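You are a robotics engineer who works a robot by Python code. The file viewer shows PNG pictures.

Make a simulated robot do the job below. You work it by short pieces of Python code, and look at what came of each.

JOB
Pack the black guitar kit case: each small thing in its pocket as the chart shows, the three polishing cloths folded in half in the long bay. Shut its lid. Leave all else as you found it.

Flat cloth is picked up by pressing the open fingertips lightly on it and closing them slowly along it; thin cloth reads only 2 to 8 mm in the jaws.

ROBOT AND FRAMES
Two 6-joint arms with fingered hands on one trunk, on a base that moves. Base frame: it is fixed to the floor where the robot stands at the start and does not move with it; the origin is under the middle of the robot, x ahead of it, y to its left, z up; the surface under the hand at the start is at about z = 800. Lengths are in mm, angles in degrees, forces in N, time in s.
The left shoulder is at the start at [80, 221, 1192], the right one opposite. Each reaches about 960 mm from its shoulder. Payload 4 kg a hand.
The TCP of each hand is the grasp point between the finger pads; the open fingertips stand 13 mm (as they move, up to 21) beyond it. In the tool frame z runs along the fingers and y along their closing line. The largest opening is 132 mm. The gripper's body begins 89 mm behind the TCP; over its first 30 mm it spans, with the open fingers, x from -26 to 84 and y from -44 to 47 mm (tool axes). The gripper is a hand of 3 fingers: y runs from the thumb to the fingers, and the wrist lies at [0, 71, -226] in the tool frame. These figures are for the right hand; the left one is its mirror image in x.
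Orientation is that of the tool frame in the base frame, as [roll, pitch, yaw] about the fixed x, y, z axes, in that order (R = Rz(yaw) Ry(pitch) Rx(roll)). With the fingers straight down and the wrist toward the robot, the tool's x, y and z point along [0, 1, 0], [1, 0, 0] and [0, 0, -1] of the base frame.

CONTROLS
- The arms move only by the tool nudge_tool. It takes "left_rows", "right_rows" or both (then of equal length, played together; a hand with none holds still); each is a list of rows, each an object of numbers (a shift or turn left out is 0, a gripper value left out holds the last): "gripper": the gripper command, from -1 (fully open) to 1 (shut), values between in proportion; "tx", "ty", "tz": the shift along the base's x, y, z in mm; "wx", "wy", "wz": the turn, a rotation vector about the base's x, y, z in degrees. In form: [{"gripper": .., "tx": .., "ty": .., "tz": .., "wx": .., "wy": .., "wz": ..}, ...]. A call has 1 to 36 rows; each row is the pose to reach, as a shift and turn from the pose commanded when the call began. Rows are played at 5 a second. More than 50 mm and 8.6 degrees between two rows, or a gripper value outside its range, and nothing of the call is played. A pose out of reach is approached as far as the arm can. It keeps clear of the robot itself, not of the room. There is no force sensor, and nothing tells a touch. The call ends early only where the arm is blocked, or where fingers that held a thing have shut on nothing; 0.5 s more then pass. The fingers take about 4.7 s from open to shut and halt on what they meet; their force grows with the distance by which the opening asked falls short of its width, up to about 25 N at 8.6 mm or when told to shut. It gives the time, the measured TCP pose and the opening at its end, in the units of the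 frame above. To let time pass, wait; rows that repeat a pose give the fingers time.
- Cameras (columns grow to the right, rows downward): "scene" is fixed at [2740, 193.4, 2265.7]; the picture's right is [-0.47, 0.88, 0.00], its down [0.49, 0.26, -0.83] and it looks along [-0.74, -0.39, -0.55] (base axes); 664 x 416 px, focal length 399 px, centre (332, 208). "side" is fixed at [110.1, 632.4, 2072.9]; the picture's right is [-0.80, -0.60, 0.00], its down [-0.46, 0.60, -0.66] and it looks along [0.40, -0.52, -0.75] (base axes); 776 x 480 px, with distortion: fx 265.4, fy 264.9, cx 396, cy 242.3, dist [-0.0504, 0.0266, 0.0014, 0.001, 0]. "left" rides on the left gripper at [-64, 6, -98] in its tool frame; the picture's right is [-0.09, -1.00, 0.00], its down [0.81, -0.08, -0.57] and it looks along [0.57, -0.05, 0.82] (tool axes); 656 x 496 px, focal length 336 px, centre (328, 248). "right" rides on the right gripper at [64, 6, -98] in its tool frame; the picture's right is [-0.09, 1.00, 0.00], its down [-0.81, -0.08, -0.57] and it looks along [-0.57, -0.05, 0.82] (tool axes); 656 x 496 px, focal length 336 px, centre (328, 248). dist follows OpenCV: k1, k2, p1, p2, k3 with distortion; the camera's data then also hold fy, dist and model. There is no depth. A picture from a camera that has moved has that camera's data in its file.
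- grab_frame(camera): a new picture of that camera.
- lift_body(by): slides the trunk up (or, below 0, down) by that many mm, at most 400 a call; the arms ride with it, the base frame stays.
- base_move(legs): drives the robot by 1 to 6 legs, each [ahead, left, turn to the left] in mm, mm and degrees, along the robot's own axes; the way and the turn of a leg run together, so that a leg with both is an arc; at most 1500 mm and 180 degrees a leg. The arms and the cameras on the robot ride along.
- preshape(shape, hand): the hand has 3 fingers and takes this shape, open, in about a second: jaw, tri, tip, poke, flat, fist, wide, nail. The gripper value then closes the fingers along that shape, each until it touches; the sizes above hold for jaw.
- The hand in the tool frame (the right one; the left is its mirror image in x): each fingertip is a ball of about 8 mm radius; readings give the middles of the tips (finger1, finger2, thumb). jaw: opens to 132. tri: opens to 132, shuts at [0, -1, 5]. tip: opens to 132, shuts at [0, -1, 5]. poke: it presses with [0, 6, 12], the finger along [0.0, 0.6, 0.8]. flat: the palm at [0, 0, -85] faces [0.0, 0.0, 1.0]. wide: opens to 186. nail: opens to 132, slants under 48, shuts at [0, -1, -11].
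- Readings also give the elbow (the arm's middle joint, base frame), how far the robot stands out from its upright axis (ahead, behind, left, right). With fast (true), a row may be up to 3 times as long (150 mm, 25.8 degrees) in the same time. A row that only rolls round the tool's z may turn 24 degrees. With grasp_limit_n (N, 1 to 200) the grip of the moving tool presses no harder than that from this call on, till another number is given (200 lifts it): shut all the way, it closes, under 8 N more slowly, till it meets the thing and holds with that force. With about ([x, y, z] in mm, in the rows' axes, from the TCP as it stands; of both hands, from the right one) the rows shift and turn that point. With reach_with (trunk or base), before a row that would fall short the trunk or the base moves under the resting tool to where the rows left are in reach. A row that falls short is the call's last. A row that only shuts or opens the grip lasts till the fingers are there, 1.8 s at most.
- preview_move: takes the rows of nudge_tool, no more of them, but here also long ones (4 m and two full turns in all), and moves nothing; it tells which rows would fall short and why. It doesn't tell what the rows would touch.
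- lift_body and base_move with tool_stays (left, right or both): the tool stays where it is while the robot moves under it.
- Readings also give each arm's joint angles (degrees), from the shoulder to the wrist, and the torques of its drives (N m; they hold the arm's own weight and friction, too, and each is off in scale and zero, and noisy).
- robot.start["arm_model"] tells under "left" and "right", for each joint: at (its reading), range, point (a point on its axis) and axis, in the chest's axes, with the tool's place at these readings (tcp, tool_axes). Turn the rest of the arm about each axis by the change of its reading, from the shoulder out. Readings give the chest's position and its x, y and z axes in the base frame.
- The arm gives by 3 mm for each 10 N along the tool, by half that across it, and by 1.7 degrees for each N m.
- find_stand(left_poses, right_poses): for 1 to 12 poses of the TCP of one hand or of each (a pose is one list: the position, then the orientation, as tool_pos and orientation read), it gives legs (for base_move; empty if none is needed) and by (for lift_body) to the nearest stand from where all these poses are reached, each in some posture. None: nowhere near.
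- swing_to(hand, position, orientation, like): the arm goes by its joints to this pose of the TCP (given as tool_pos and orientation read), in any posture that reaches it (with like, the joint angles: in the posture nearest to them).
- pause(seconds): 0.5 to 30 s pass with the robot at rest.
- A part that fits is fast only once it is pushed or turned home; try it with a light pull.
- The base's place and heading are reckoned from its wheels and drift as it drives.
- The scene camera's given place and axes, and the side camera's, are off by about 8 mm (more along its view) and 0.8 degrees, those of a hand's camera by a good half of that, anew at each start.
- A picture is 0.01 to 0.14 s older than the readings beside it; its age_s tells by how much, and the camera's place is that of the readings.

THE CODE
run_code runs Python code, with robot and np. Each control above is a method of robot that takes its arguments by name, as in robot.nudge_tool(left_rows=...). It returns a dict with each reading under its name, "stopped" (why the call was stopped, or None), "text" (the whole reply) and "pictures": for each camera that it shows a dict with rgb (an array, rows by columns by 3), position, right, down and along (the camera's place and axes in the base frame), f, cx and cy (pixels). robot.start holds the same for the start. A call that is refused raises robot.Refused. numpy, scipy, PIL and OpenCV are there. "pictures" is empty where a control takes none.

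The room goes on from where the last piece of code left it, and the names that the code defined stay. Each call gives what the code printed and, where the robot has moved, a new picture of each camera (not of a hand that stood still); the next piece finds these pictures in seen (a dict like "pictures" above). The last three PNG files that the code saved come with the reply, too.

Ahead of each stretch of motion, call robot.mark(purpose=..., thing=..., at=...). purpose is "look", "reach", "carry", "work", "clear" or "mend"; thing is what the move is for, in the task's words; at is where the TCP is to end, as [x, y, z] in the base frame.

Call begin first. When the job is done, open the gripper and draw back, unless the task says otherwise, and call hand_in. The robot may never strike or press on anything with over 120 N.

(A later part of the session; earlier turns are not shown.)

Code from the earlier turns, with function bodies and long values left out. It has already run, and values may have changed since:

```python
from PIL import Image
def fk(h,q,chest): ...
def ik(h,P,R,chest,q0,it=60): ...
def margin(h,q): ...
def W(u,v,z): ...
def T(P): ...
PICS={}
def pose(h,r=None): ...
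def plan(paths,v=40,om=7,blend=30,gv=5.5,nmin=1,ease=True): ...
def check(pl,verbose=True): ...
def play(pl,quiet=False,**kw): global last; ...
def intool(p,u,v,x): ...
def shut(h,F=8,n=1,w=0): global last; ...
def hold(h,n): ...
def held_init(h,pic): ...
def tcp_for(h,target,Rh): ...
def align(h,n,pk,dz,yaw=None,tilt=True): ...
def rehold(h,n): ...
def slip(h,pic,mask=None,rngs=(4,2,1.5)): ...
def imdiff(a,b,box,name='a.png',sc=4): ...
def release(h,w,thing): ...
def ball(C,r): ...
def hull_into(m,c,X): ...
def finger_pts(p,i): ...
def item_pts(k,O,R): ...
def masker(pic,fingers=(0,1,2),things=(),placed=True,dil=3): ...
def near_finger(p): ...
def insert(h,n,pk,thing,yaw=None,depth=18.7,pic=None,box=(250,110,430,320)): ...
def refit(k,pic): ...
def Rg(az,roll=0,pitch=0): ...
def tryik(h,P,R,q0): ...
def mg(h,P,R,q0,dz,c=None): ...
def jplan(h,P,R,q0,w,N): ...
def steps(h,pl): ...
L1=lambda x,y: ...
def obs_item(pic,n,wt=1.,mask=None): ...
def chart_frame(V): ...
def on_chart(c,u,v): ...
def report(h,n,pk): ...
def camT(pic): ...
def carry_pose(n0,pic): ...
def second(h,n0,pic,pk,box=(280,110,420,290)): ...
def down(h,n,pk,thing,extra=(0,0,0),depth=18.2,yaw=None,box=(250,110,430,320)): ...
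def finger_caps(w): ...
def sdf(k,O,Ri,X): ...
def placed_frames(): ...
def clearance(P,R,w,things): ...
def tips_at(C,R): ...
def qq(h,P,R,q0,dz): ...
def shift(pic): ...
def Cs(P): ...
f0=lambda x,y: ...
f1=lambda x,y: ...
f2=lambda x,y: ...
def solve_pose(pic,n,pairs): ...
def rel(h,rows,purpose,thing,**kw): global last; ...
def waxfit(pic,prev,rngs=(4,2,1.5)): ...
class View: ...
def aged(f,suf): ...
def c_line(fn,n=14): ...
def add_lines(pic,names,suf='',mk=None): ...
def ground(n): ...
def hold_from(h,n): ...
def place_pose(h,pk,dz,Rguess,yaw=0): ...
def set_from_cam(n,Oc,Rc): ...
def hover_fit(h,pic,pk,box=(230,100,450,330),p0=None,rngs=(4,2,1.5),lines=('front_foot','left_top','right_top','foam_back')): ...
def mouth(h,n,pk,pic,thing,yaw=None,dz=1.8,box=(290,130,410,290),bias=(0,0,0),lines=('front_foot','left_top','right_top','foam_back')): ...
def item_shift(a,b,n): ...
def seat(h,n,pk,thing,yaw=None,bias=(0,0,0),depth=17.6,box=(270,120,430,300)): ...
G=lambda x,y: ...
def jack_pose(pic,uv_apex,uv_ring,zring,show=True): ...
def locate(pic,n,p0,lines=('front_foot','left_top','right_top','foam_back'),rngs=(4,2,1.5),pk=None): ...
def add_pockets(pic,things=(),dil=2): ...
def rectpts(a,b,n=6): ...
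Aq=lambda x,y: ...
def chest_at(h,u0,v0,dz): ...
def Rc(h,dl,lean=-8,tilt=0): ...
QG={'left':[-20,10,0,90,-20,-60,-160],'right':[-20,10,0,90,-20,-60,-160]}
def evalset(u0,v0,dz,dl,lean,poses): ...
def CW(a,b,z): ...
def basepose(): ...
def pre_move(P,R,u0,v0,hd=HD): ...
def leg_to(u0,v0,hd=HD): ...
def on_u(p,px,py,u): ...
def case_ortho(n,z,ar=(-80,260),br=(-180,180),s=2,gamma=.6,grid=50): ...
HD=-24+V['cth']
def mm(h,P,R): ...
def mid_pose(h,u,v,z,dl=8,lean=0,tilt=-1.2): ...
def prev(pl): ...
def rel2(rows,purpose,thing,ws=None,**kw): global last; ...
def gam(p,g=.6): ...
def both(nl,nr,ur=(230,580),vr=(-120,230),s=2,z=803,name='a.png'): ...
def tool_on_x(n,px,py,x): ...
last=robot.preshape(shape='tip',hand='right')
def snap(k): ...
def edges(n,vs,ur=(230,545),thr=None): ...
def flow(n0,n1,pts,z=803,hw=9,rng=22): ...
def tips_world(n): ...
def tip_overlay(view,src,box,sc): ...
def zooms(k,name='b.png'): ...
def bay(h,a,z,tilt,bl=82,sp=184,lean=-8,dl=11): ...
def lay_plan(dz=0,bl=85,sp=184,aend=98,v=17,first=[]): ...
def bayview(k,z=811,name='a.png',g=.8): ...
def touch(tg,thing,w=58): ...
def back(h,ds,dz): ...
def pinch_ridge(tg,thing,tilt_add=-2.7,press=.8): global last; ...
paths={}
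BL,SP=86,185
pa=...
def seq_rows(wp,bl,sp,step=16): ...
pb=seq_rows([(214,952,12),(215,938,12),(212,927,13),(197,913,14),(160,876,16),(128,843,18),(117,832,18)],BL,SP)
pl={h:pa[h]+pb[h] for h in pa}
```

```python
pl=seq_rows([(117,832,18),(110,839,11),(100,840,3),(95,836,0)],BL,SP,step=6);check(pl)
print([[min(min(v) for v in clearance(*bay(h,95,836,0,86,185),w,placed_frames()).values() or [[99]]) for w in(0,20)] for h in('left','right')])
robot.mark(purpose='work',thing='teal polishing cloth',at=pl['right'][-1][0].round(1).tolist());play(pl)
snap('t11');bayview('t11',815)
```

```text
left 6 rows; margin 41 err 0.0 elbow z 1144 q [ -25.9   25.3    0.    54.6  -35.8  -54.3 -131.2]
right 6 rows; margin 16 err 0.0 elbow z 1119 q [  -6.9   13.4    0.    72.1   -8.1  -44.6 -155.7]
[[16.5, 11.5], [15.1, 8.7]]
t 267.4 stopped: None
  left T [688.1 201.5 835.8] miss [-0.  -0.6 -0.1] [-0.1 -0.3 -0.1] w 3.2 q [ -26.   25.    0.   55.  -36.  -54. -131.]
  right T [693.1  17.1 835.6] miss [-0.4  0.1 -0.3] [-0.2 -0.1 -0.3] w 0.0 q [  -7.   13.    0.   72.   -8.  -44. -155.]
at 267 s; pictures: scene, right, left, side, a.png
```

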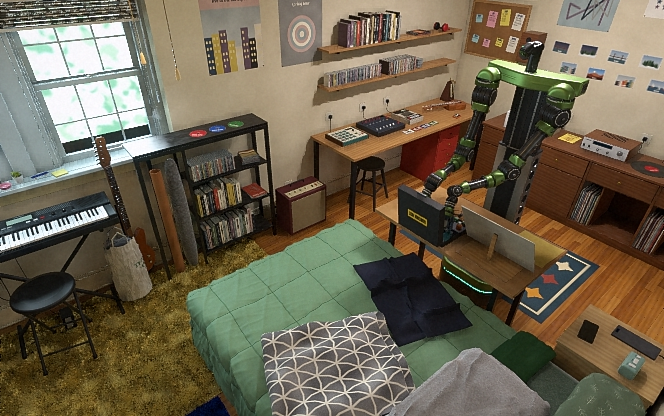

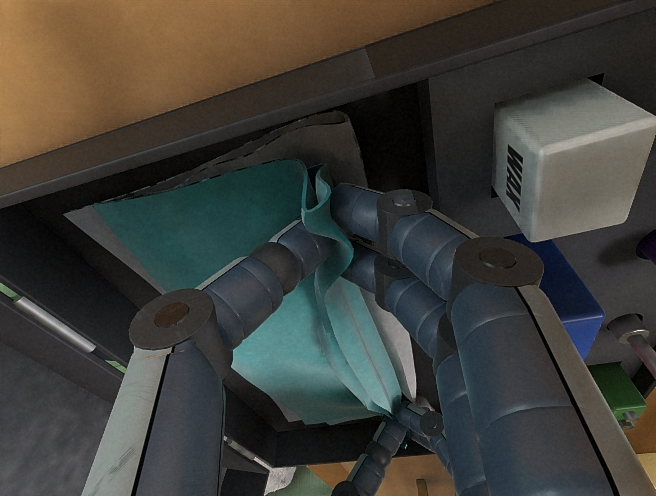

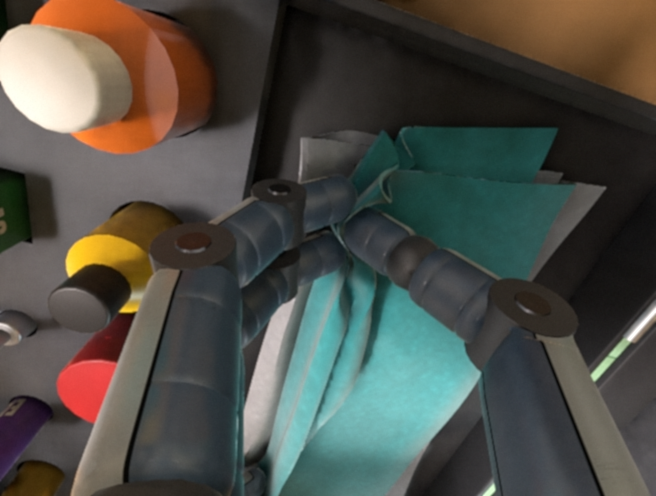

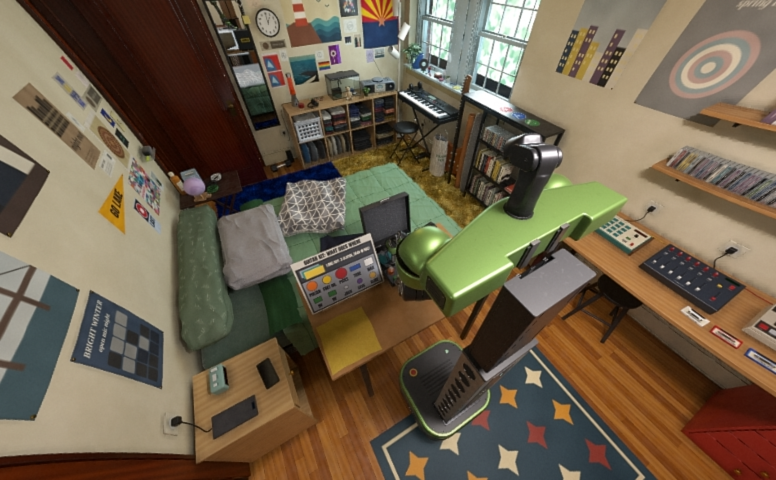

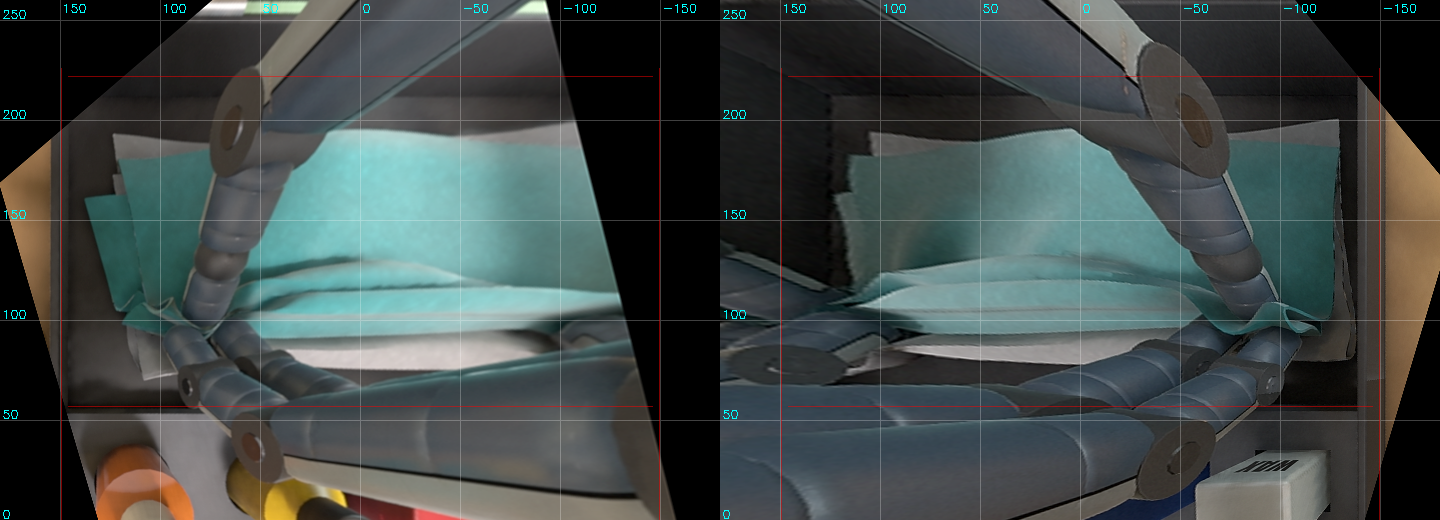

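```python
z=lambda n,box,sz,g=.55:np.array(Image.fromarray(gam(PICS[n],g)['rgb']).crop(box).resize(sz,Image.LANCZOS))
Image.fromarray(np.vstack([np.hstack([z('Lt11',(280,100,620,280),(850,450)),z('Rt11',(60,90,400,270),(850,450))]),np.hstack([z('Lt9',(230,50,460,250),(575,500)),z('Rt9',(260,60,490,260),(575,500)),z('Rt9',(300,290,454,430),(550,500))])])).save('a.png')
Image.fromarray(np.hstack([z('Lt11',(220,200,480,496),(780,888)),z('Rt11',(210,200,470,496),(780,888))])).save('b.png')
```

```text
at 267 s; pictures: a.png, b.png
```

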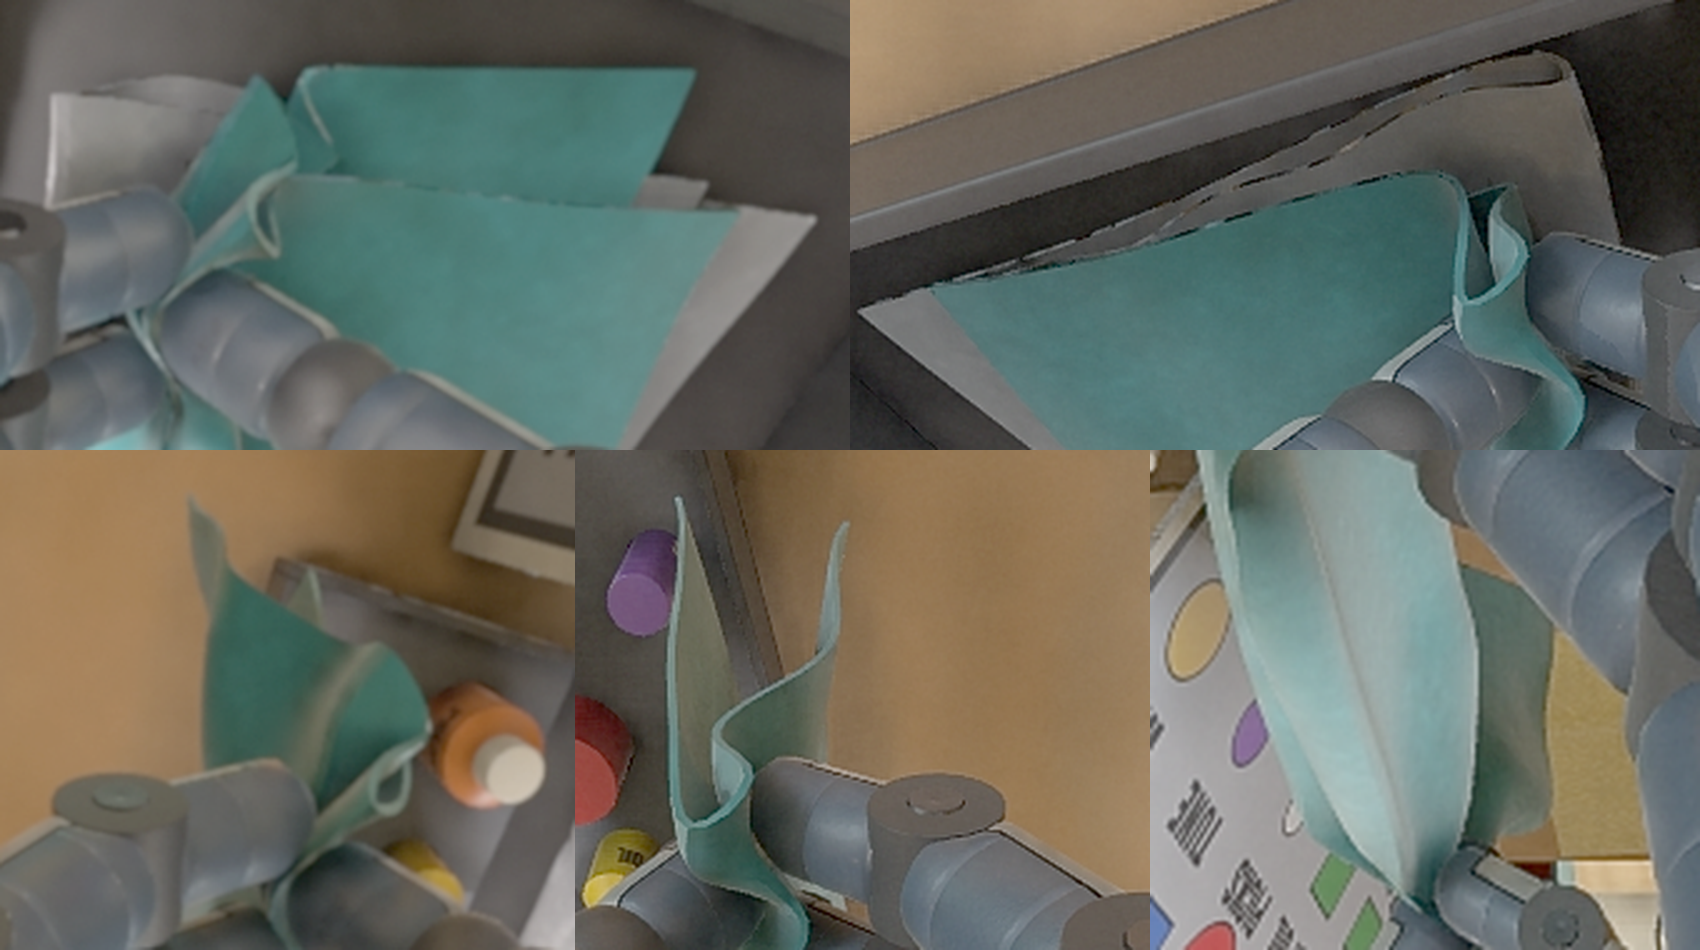

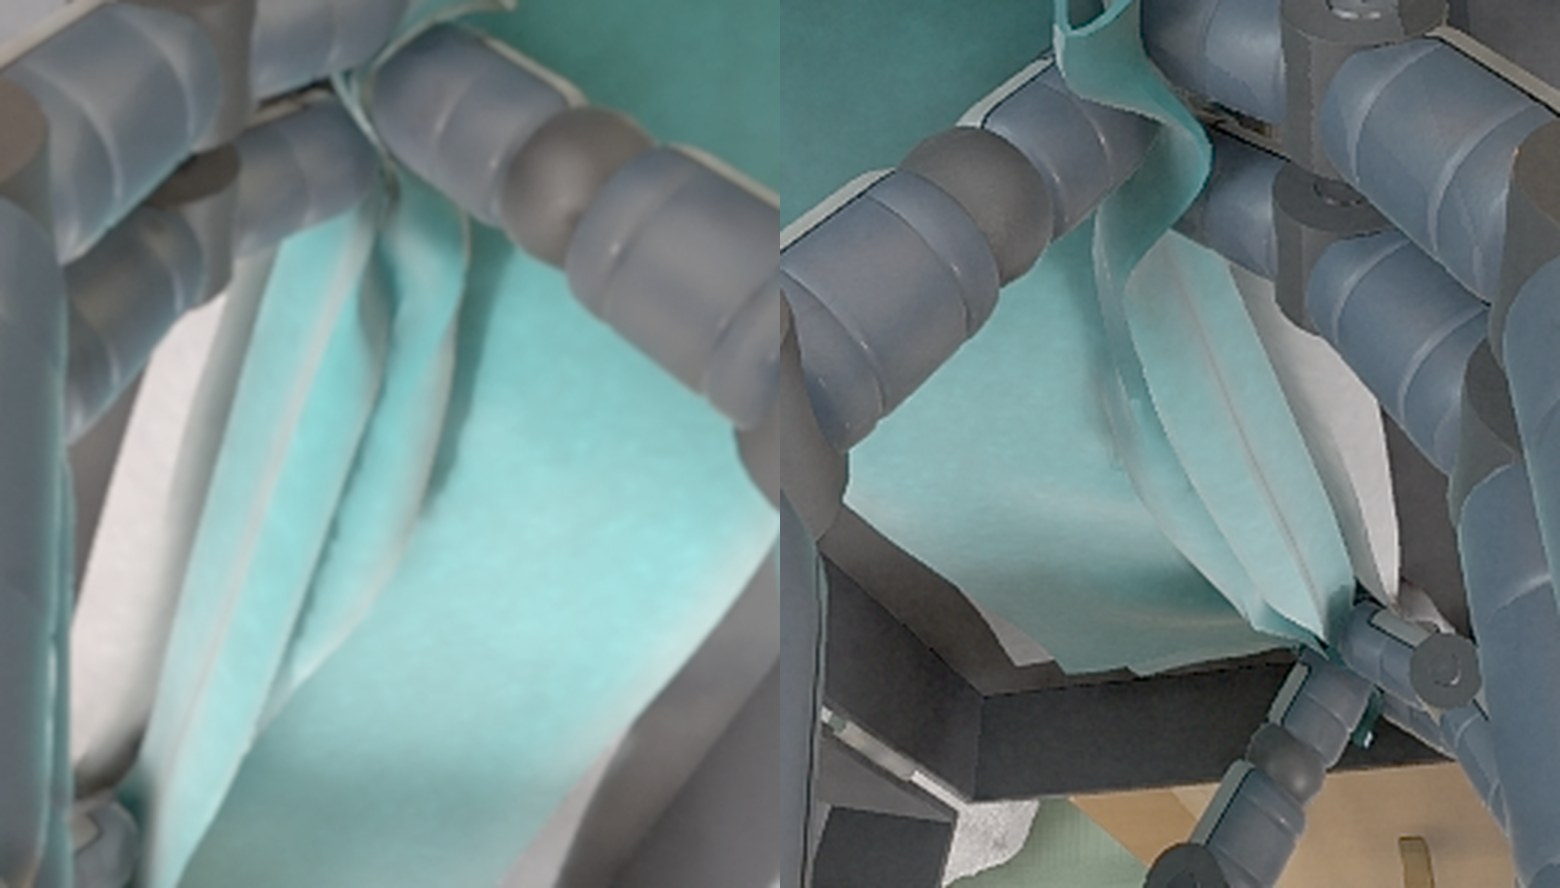

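```python
for a,z_,t in[(75,935,5),(110,900,3),(150,860,0),(180,836,0),(180,836,-6),(195,836,0),(195,836,5),(200,845,0)]:
    s='%s'%((a,z_,t),)
    for dz in(0,-40,-80):
        s+=' | dz%d '%dz+' '.join(mg(h,*bay(h,a,z_,t,87,188),last[h+'_joint angles'],dz) for h in('left','right'))
    print(s,qq('left',*bay('left',a,z_,t,87,188),last['left_joint angles'],0))
```

```text
(75, 935, 5) | dz0  32  14 | dz-40  29  13 | dz-80  25  12 [-28, 17, 83, -34, -68, -139]
(110, 900, 3) | dz0  35  14 | dz-40  30  13 | dz-80  27  12 [-26, 23, 68, -34, -62, -137]
(150, 860, 0) | dz0  40  14 | dz-40  34  13 | dz-80  29  12 [-23, 35, 42, -36, -51, -132]
(180, 836, 0) | dz0   -  16 | dz-40  30  14 | dz-80  34  13 -
(180, 836, -6) | dz0   -  14 | dz-40   -  13 | dz-80  32  12 -
(195, 836, 0) | dz0   -  16 | dz-40  10  14 | dz-80  35  13 -
(195, 836, 5) | dz0   -  18 | dz-40  30  15 | dz-80  37  14 -
(200, 845, 0) | dz0   -  16 | dz-40  13  14 | dz-80  34  13 -
at 267 s; pictures: none, as the robot has not moved
```

```python
BL,SP=87,188
pa=seq_rows([(95,836,0),(125,872,1),(160,915,3),(170,945,4),(150,958,4),(85,958,4)],BL,SP,step=24);check(pa)
assert prev(pa)
robot.mark(purpose='mend',thing='teal polishing cloth',at=pa['right'][-1][0].round(1).tolist());play(pa)
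last=robot.lift_body(by=-70,tool_stays='both');print(last['clock'],last['stopped'],last['chest position'],[Cs(pose(h)[0]) for h in('left','right')])
snap('t12');bayview('t12',815)
Image.fromarray(np.hstack([gam(PICS['Lt12'],.7)['rgb'],gam(PICS['Rt12'],.7)['rgb']])).resize((1968,744),Image.LANCZOS).save('b.png')
```

```text
left 11 rows; margin 30 err 0.0 elbow z 1141 q [ -27.3   18.8    0.    84.1  -32.7  -71.2 -142. ]
right 11 rows; margin 13 err 0.0 elbow z 1120 q [  -7.     8.7    0.    97.6   -6.8  -61.4 -158.4]
every row is in reach
t 270.3 stopped: None
  left T [677.4 202.8 957.8] miss [ 0.1 -0.  -0.1] [-0.1  0.3 -0.1] w 3.0 q [ -27.   19.    0.   84.  -32.  -71. -142.]
  right T [682.9  15.6 958.1] miss [0.3 0.8 0.2] [ 0.1  0.1 -0. ] w 0.0 q [  -7.    9.    0.   98.   -7.  -62. -158.]
272.1 None [133.0, 101.3, 1417.7] [array([ 84.5,  85.9, 958.3]), array([  83.6, -101.7,  958.3])]
at 272 s; pictures: scene, right, left, side, a.png, b.png
```

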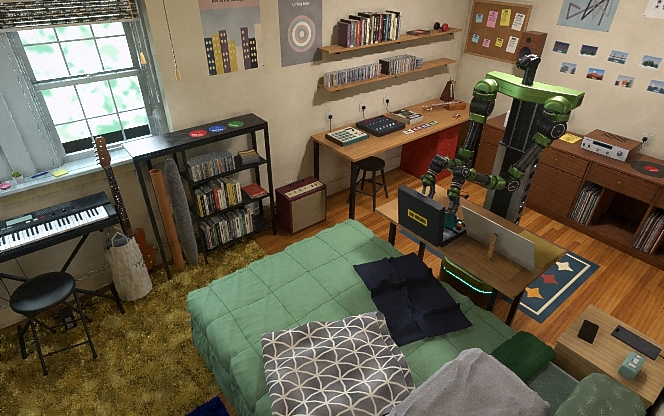

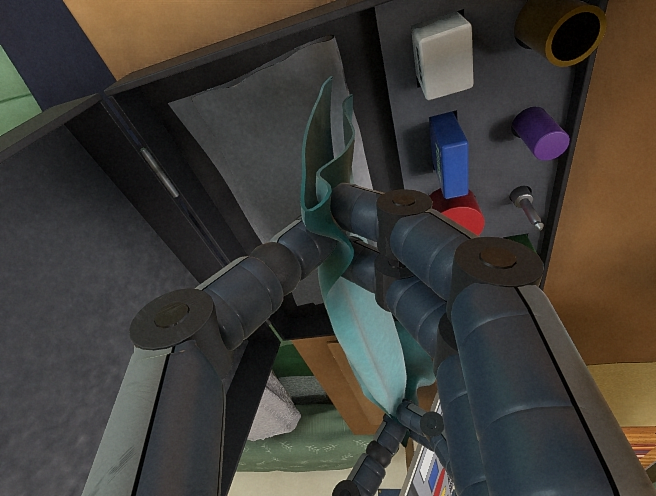

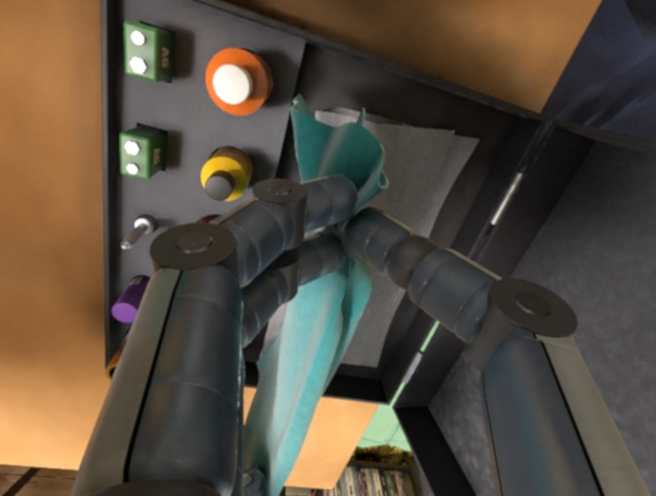

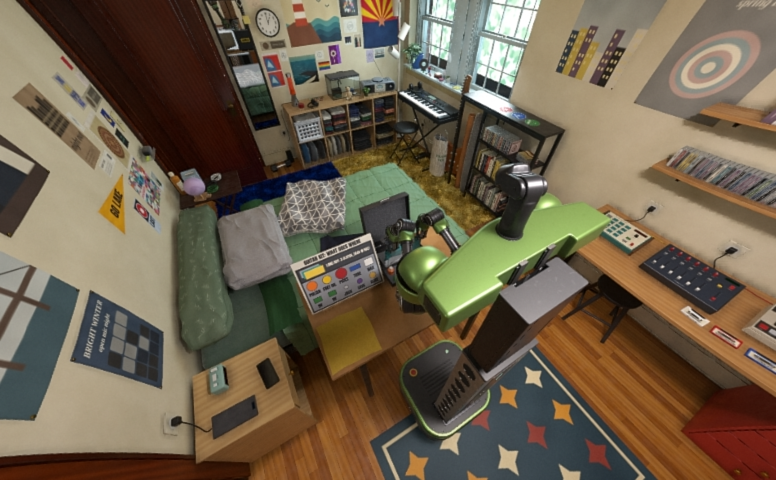

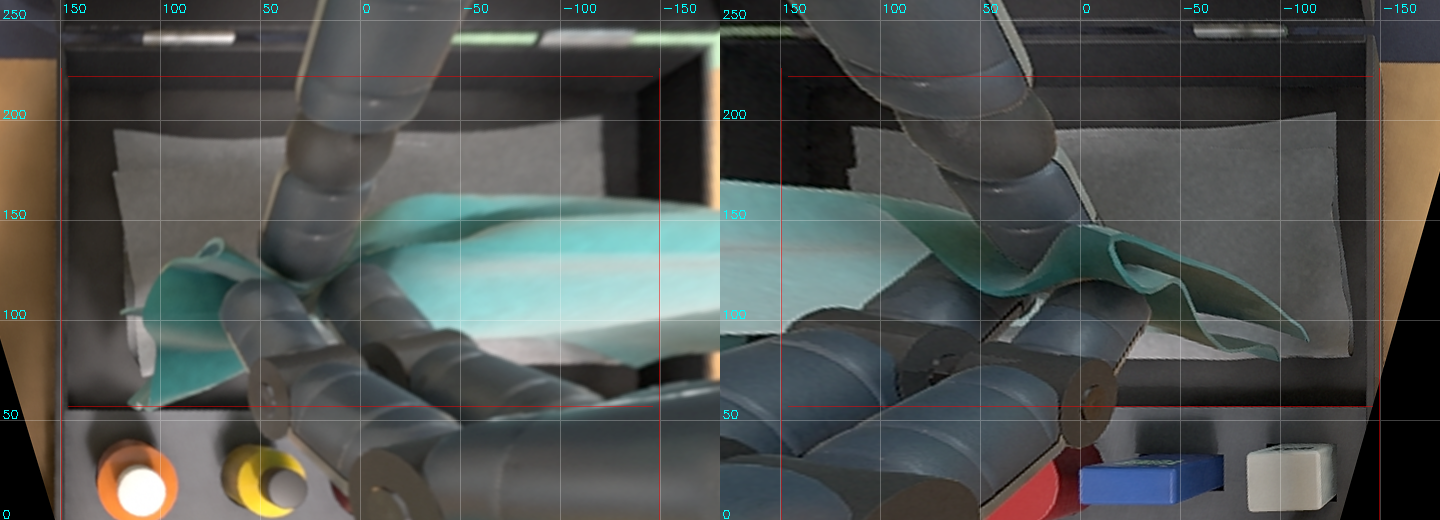

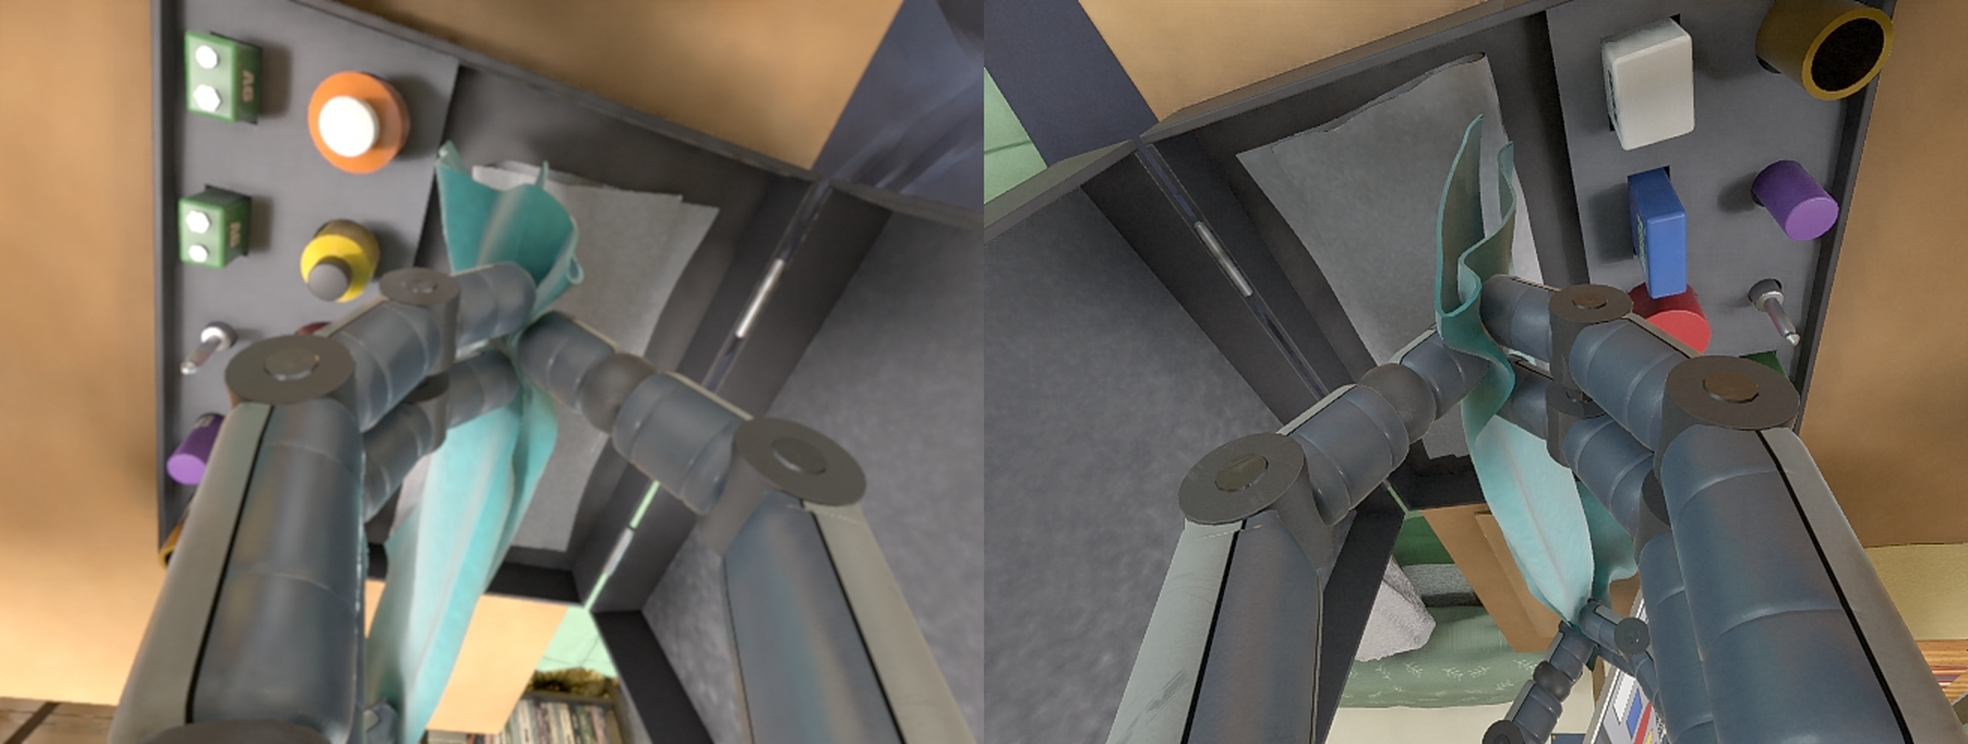

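```python
pl=seq_rows([(85,958,4),(71,945,4),(74,933,4),(91,918,3),(131,878,2),(166,846,0),(182,837,-3)],BL,SP);check(pl)
if prev(pl):
    robot.mark(purpose='work',thing='teal polishing cloth',at=pl['right'][-1][0].round(1).tolist());play(pl)
    snap('t13');bayview('t13',817)
```

```text
left 13 rows; margin 25 err 0.0 elbow z 1072 q [ -21.8   43.1    0.    36.9  -31.7  -54.2 -137.4]
right 13 rows; margin 12 err 0.0 elbow z 1051 q [  -5.4   29.5    0.    60.5   -5.6  -52.  -158.9]
every row is in reach
t 275.3 stopped: None
  left T [775.4 205.  836.4] miss [-0.2 -0.8 -0.5] [0.6 0.1 0.1] w 3.0 q [ -22.   44.    0.   36.  -32.  -54. -137.]
  right T [780.   18.  837.1] miss [-0.8  0.4  0.2] [-0.1 -0.   0.3] w 0.0 q [  -5.   29.    0.   61.   -5.  -52. -159.]
at 275 s; pictures: scene, right, left, side, a.png
```

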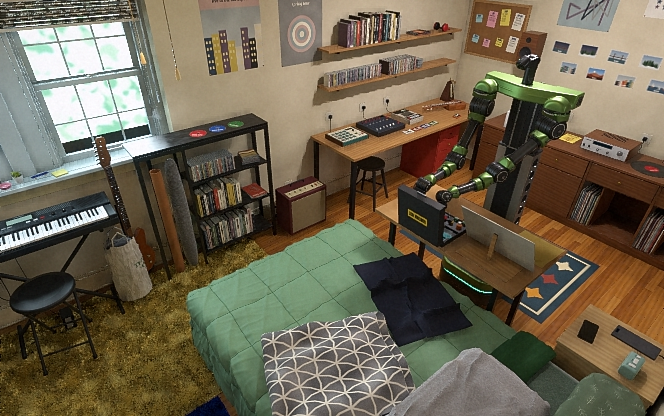

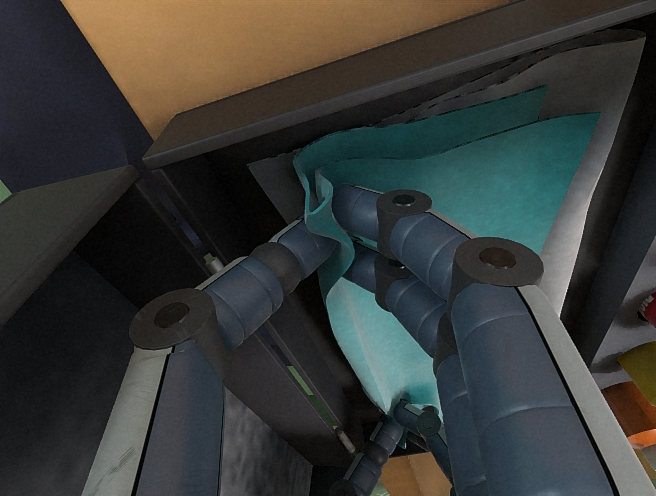

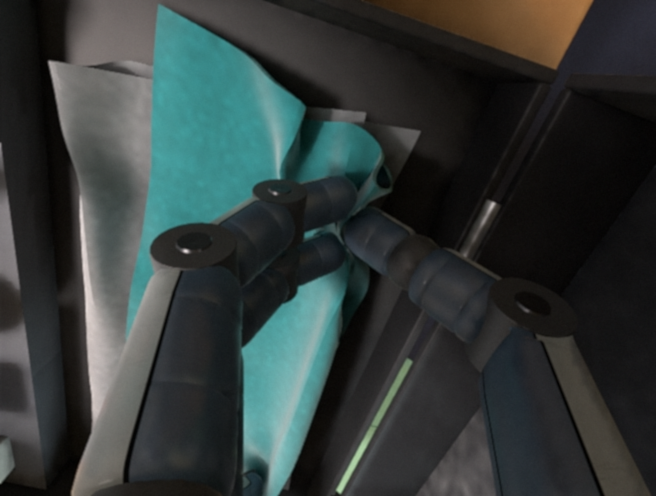

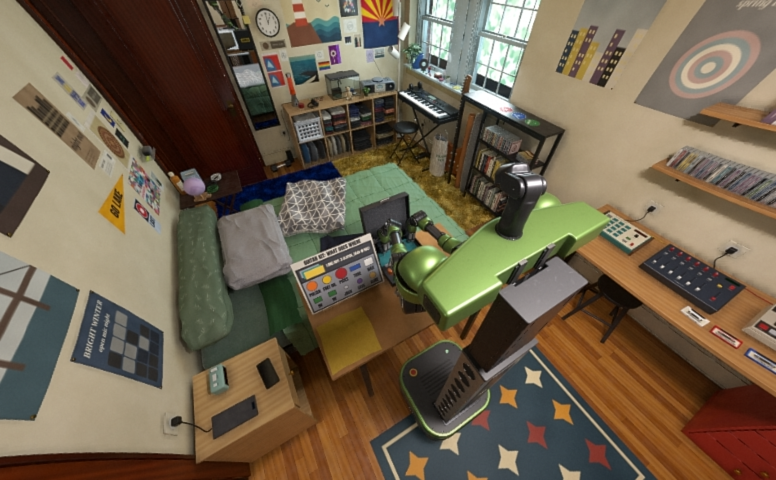

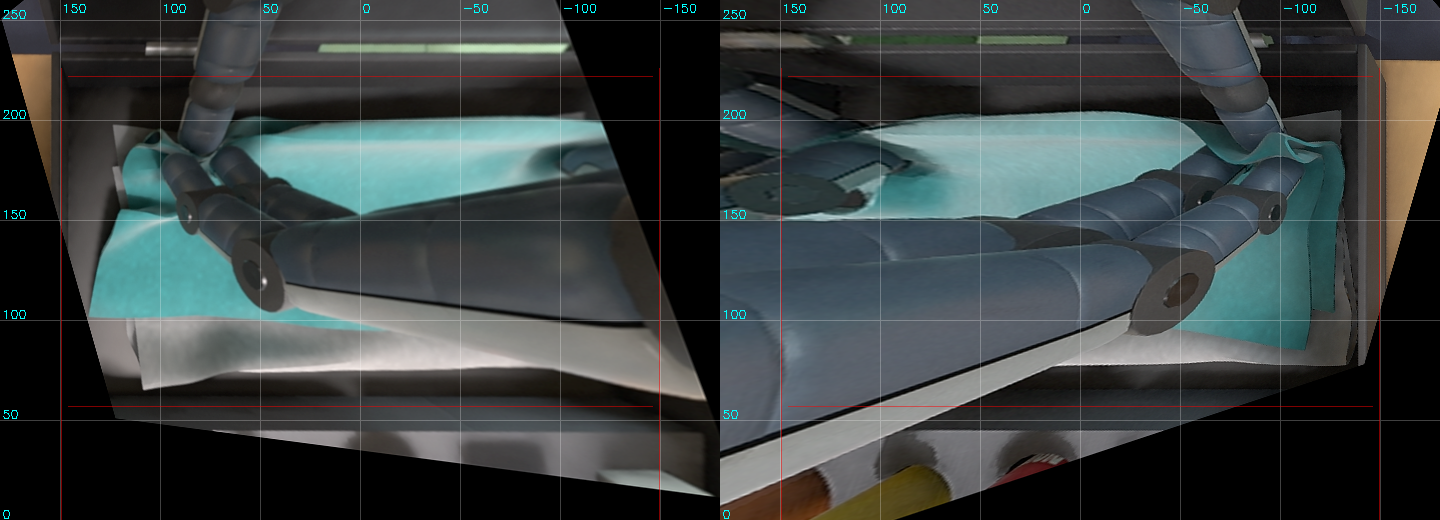

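```python
seq=[(183,837,11),(184,837.5,16),(185,838,18),(185,838,18),(190,840,18),(197,844,18),(202,852,18),(200,872,22),(192,900,27),(180,925,32)]
pl={h:[bay(h,a,z_,-3 if z_<860 else 0,BL,SP)+(w,) for a,z_,w in seq] for h in('left','right')};check(pl)
if prev(pl):
    robot.mark(purpose='clear',thing='teal polishing cloth',at=pl['right'][-1][0].round(1).tolist());play(pl)
    snap('t14');bayview('t14',817)
```

```text
left 10 rows; margin 26 err 0.0 elbow z 1136 q [ -22.3   36.8    0.    62.4  -28.6  -68.8 -146.2]
right 10 rows; margin 12 err 0.0 elbow z 1097 q [  -5.6   27.1    0.    78.6   -5.1  -64.6 -160.2]
left hand would fall short: row 6, 7 (row 6: the arm is stretched; short by 8.0 mm and 0.0 degrees; another posture of the arm reaches the last pose; with reach_with the robot looks for a place from which the rows are in reach)
left fingertips at the last pose, as now bent (base frame): [[786.0, -110.0, 923.0], [781.0, -133.0, 920.0], [798.0, -125.0, 924.0]]
right fingertips at the last pose, as now bent (base frame): [[709.0, -309.0, 919.0], [722.0, -289.0, 921.0], [726.0, -306.0, 920.0]]
at 275 s; pictures: scene, side
```

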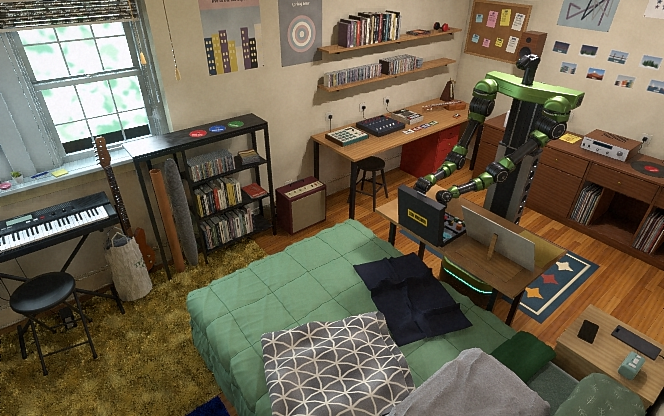

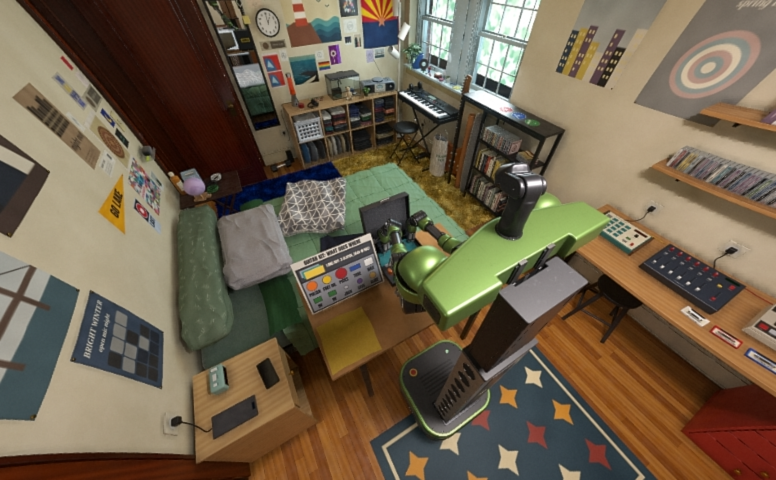

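```python
seq=[(183,837,-3,11),(184,837.5,-3,16),(185,838,-2,18),(185,838,-1,18),(190,840,1,18),(197,844,3,18),(202,852,4,18),(200,872,4,22),(192,900,4,27),(180,925,4,32)]
pl={h:[bay(h,a,z_,t,BL,SP)+(w,) for a,z_,t,w in seq] for h in('left','right')};check(pl)
if prev(pl):
    robot.mark(purpose='clear',thing='teal polishing cloth',at=pl['right'][-1][0].round(1).tolist());play(pl)
    snap('t14');bayview('t14',817)
```

```text
left 10 rows; margin 27 err 0.0 elbow z 1123 q [ -22.9   34.     0.    66.5  -30.9  -66.8 -144.6]
right 10 rows; margin 12 err 0.0 elbow z 1087 q [  -5.7   24.4    0.    81.9   -5.7  -61.2 -159.8]
every row is in reach
t 278.5 stopped: None
  left T [771.8 208.5 925.5] miss [0.7 2.6 0.6] [-0.4 -0.3  0.3] w 31.2 q [ -23.   33.    0.   67.  -31.  -67. -144.]
  right T [778.8  17.1 926.2] miss [ 0.5 -1.   1.3] [ 0.1  0.1 -0. ] w 32.0 q [  -6.   25.    0.   82.   -6.  -61. -160.]
at 278 s; pictures: scene, right, left, side, a.png
```

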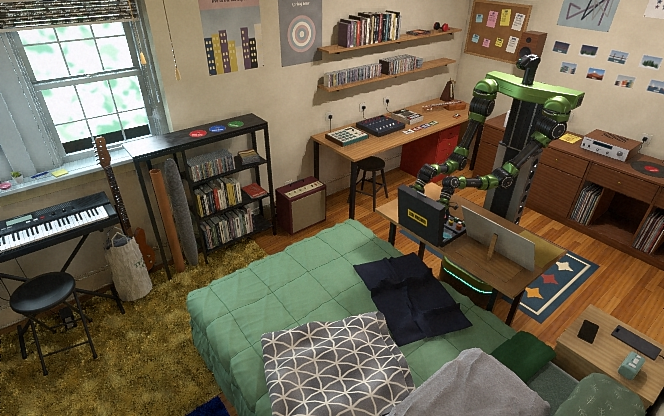

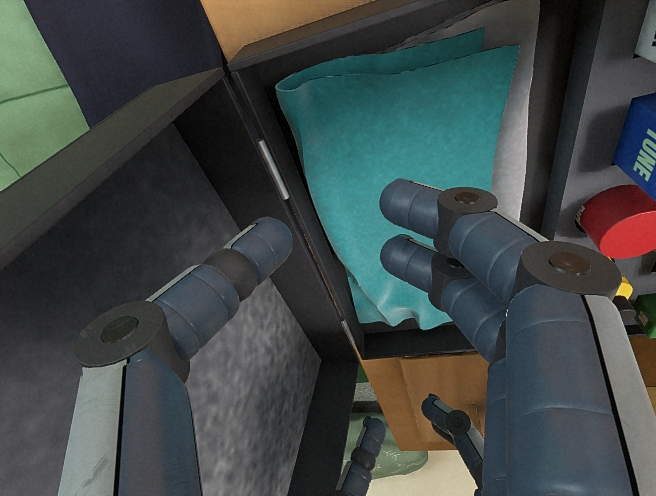

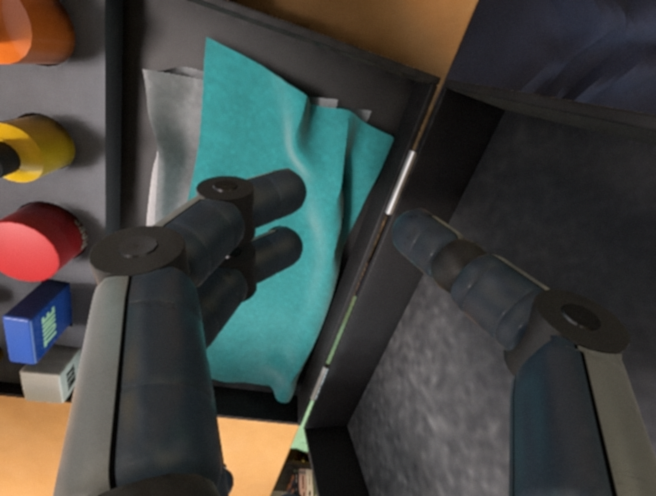

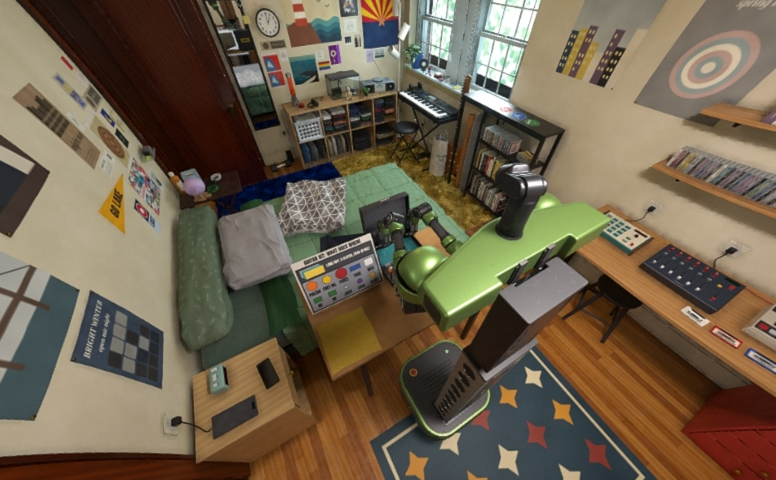

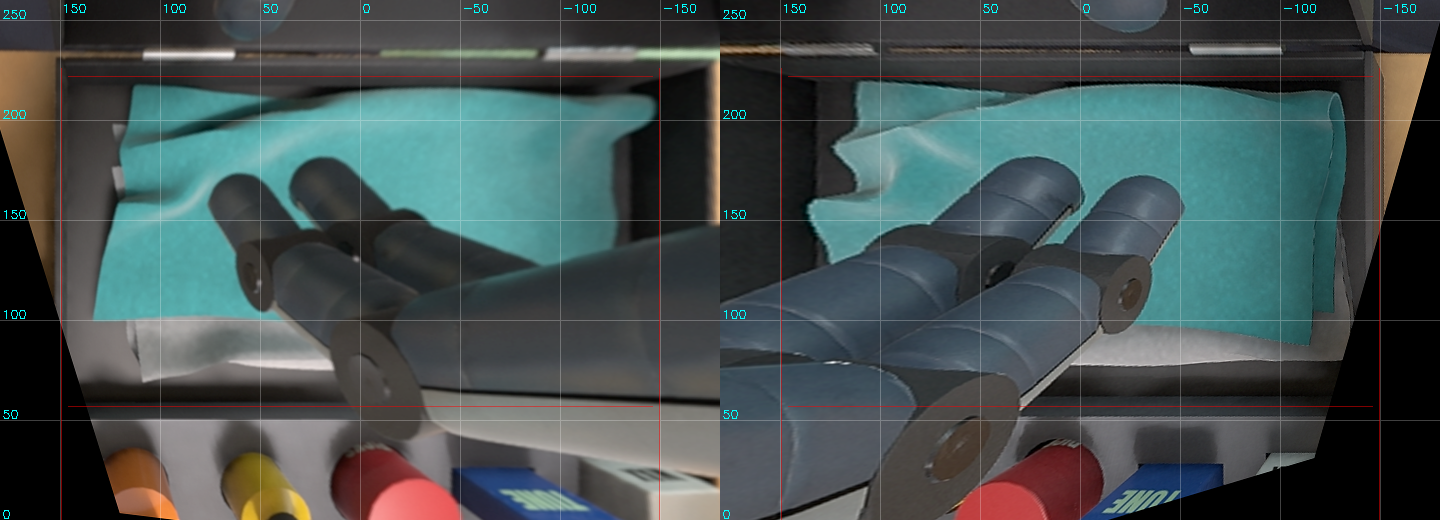

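```python
HB=last['robot x, y, heading'][2]
for u0,v0 in[(-20,440),(-20,480),(-20,520)]:
    for dl in(5,8):
        s='%d %d dl %d: '%(u0,v0,dl)
        for nm,(u,z_,t) in dict(hov=(370,885,0),touch=(365,815,-1),back=(350,815,-1),up=(400,960,3)).items():
            s+=nm
            for h,v in(('left',676),('right',492)):
                q,e=ik(h,W(u,v,z_),Rc(h,dl,0,t),chest_at(h,u0,v0,0),QG[h]);s+=' %3d'%margin(h,q) if e<1 else '   -'
                if nm=='touch': s+='(e%d)'%fk(h,q,chest_at(h,u0,v0,0))[2][3][2]
            s+=' | '
        print(s)
print(HB,HD,T(basepose()[0]))
```

```text
-20 440 dl 5: hov   -  31 | touch   -(e1060)  40(e1039) | back   -  39 | up   -  24 | 
-20 440 dl 8: hov   2  29 | touch   4(e1060)  38(e1039) | back   4  37 | up   1  23 | 
-20 480 dl 5: hov   8  29 | touch  11(e1059)  39(e1041) | back  12  38 | up   5  22 | 
-20 480 dl 8: hov  12  29 | touch  15(e1058)  40(e1040) | back  17  39 | up   9  22 | 
-20 520 dl 5: hov  18  25 | touch  22(e1056)  36(e1044) | back  23  34 | up  12  18 | 
-20 520 dl 8: hov  19  25 | touch  26(e1055)  36(e1044) | back  27  35 | up  12  18 | 
-22.1 -22.140449398818618 [ 58.  145.1   0. ]
at 278 s; pictures: none, as the robot has not moved
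```

```python
U0,V0=-20,490
paths={}
for h,v1 in(('left',676),('right',492)):
    P0,R0=pose(h);t=T(P0);P1,R1=pre_move(W(365,v1,890),Rc(h,6,0,0),U0,V0,HB)
    paths[h]=[(W(560,t[1]+8,935),Rc(h,10,-6,1),66),(P1,R1,92)]
pl=plan(paths,v=42,blend=50);check(pl)
print([T(r[0]).round().tolist() for r in pl['left']]);print(leg_to(U0,V0,HB))
if prev(pl):
    robot.mark(purpose='reach',thing='yellow polishing cloth',at=W(365,492,890).round(1).tolist());play(pl)
    last=robot.base_move(legs=[leg_to(U0,V0,HB)]);print(last['clock'],last['stopped'],last['robot x, y, heading'],T(basepose()[0]),T(pose('left')[0]),T(pose('right')[0]))
    snap('y0');both('Ly0','Ry0',(230,580),(410,760))
```

```text
left 13 rows; margin 13 err 0.0 elbow z 1040 q [ -14.1  -22.8    0.   129.5  -14.   -68.3 -159.2]
right 13 rows; margin 12 err 0.0 elbow z 1040 q [ -45.2  -10.2    0.   119.6  -30.9  -82.2 -132.1]
[[756.0, 209.0, 926.0], [728.0, 210.0, 927.0], [696.0, 211.0, 929.0], [662.0, 213.0, 930.0], [629.0, 214.0, 932.0], [596.0, 216.0, 933.0], [567.0, 223.0, 931.0], [539.0, 239.0, 926.0], [514.0, 261.0, 917.0], [490.0, 285.0, 908.0], [466.0, 308.0, 899.0], [450.0, 324.0, 893.0], [443.0, 331.0, 890.0]]
[-66.5057288839122, 347.26497114259234, 0.0]
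every row is in reach
t 282.3 stopped: None
  left T [443.2 331.2 890. ] miss [ 0.2 -0.   0. ] [ 0.1  0.3 -0.1] w 94.2 q [ -14.  -22.    0.  129.  -14.  -69. -160.]
  right T [443.5 147.  889.1] miss [ 0.4 -0.3 -0.9] [-0.1 -0.3 -0.3] w 92.5 q [ -45.  -10.    0.  119.  -31.  -82. -132.]
289.2 stopped in leg 1: the robot was blocked; the commanded pose is now the measured one [164.6, 392.6, -21.8] [ -9.3 425.6   0. ] [376.5 616.7 890.3] [377.2 431.4 890. ]
at 289 s; pictures: scene, right, left, side, a.png
```

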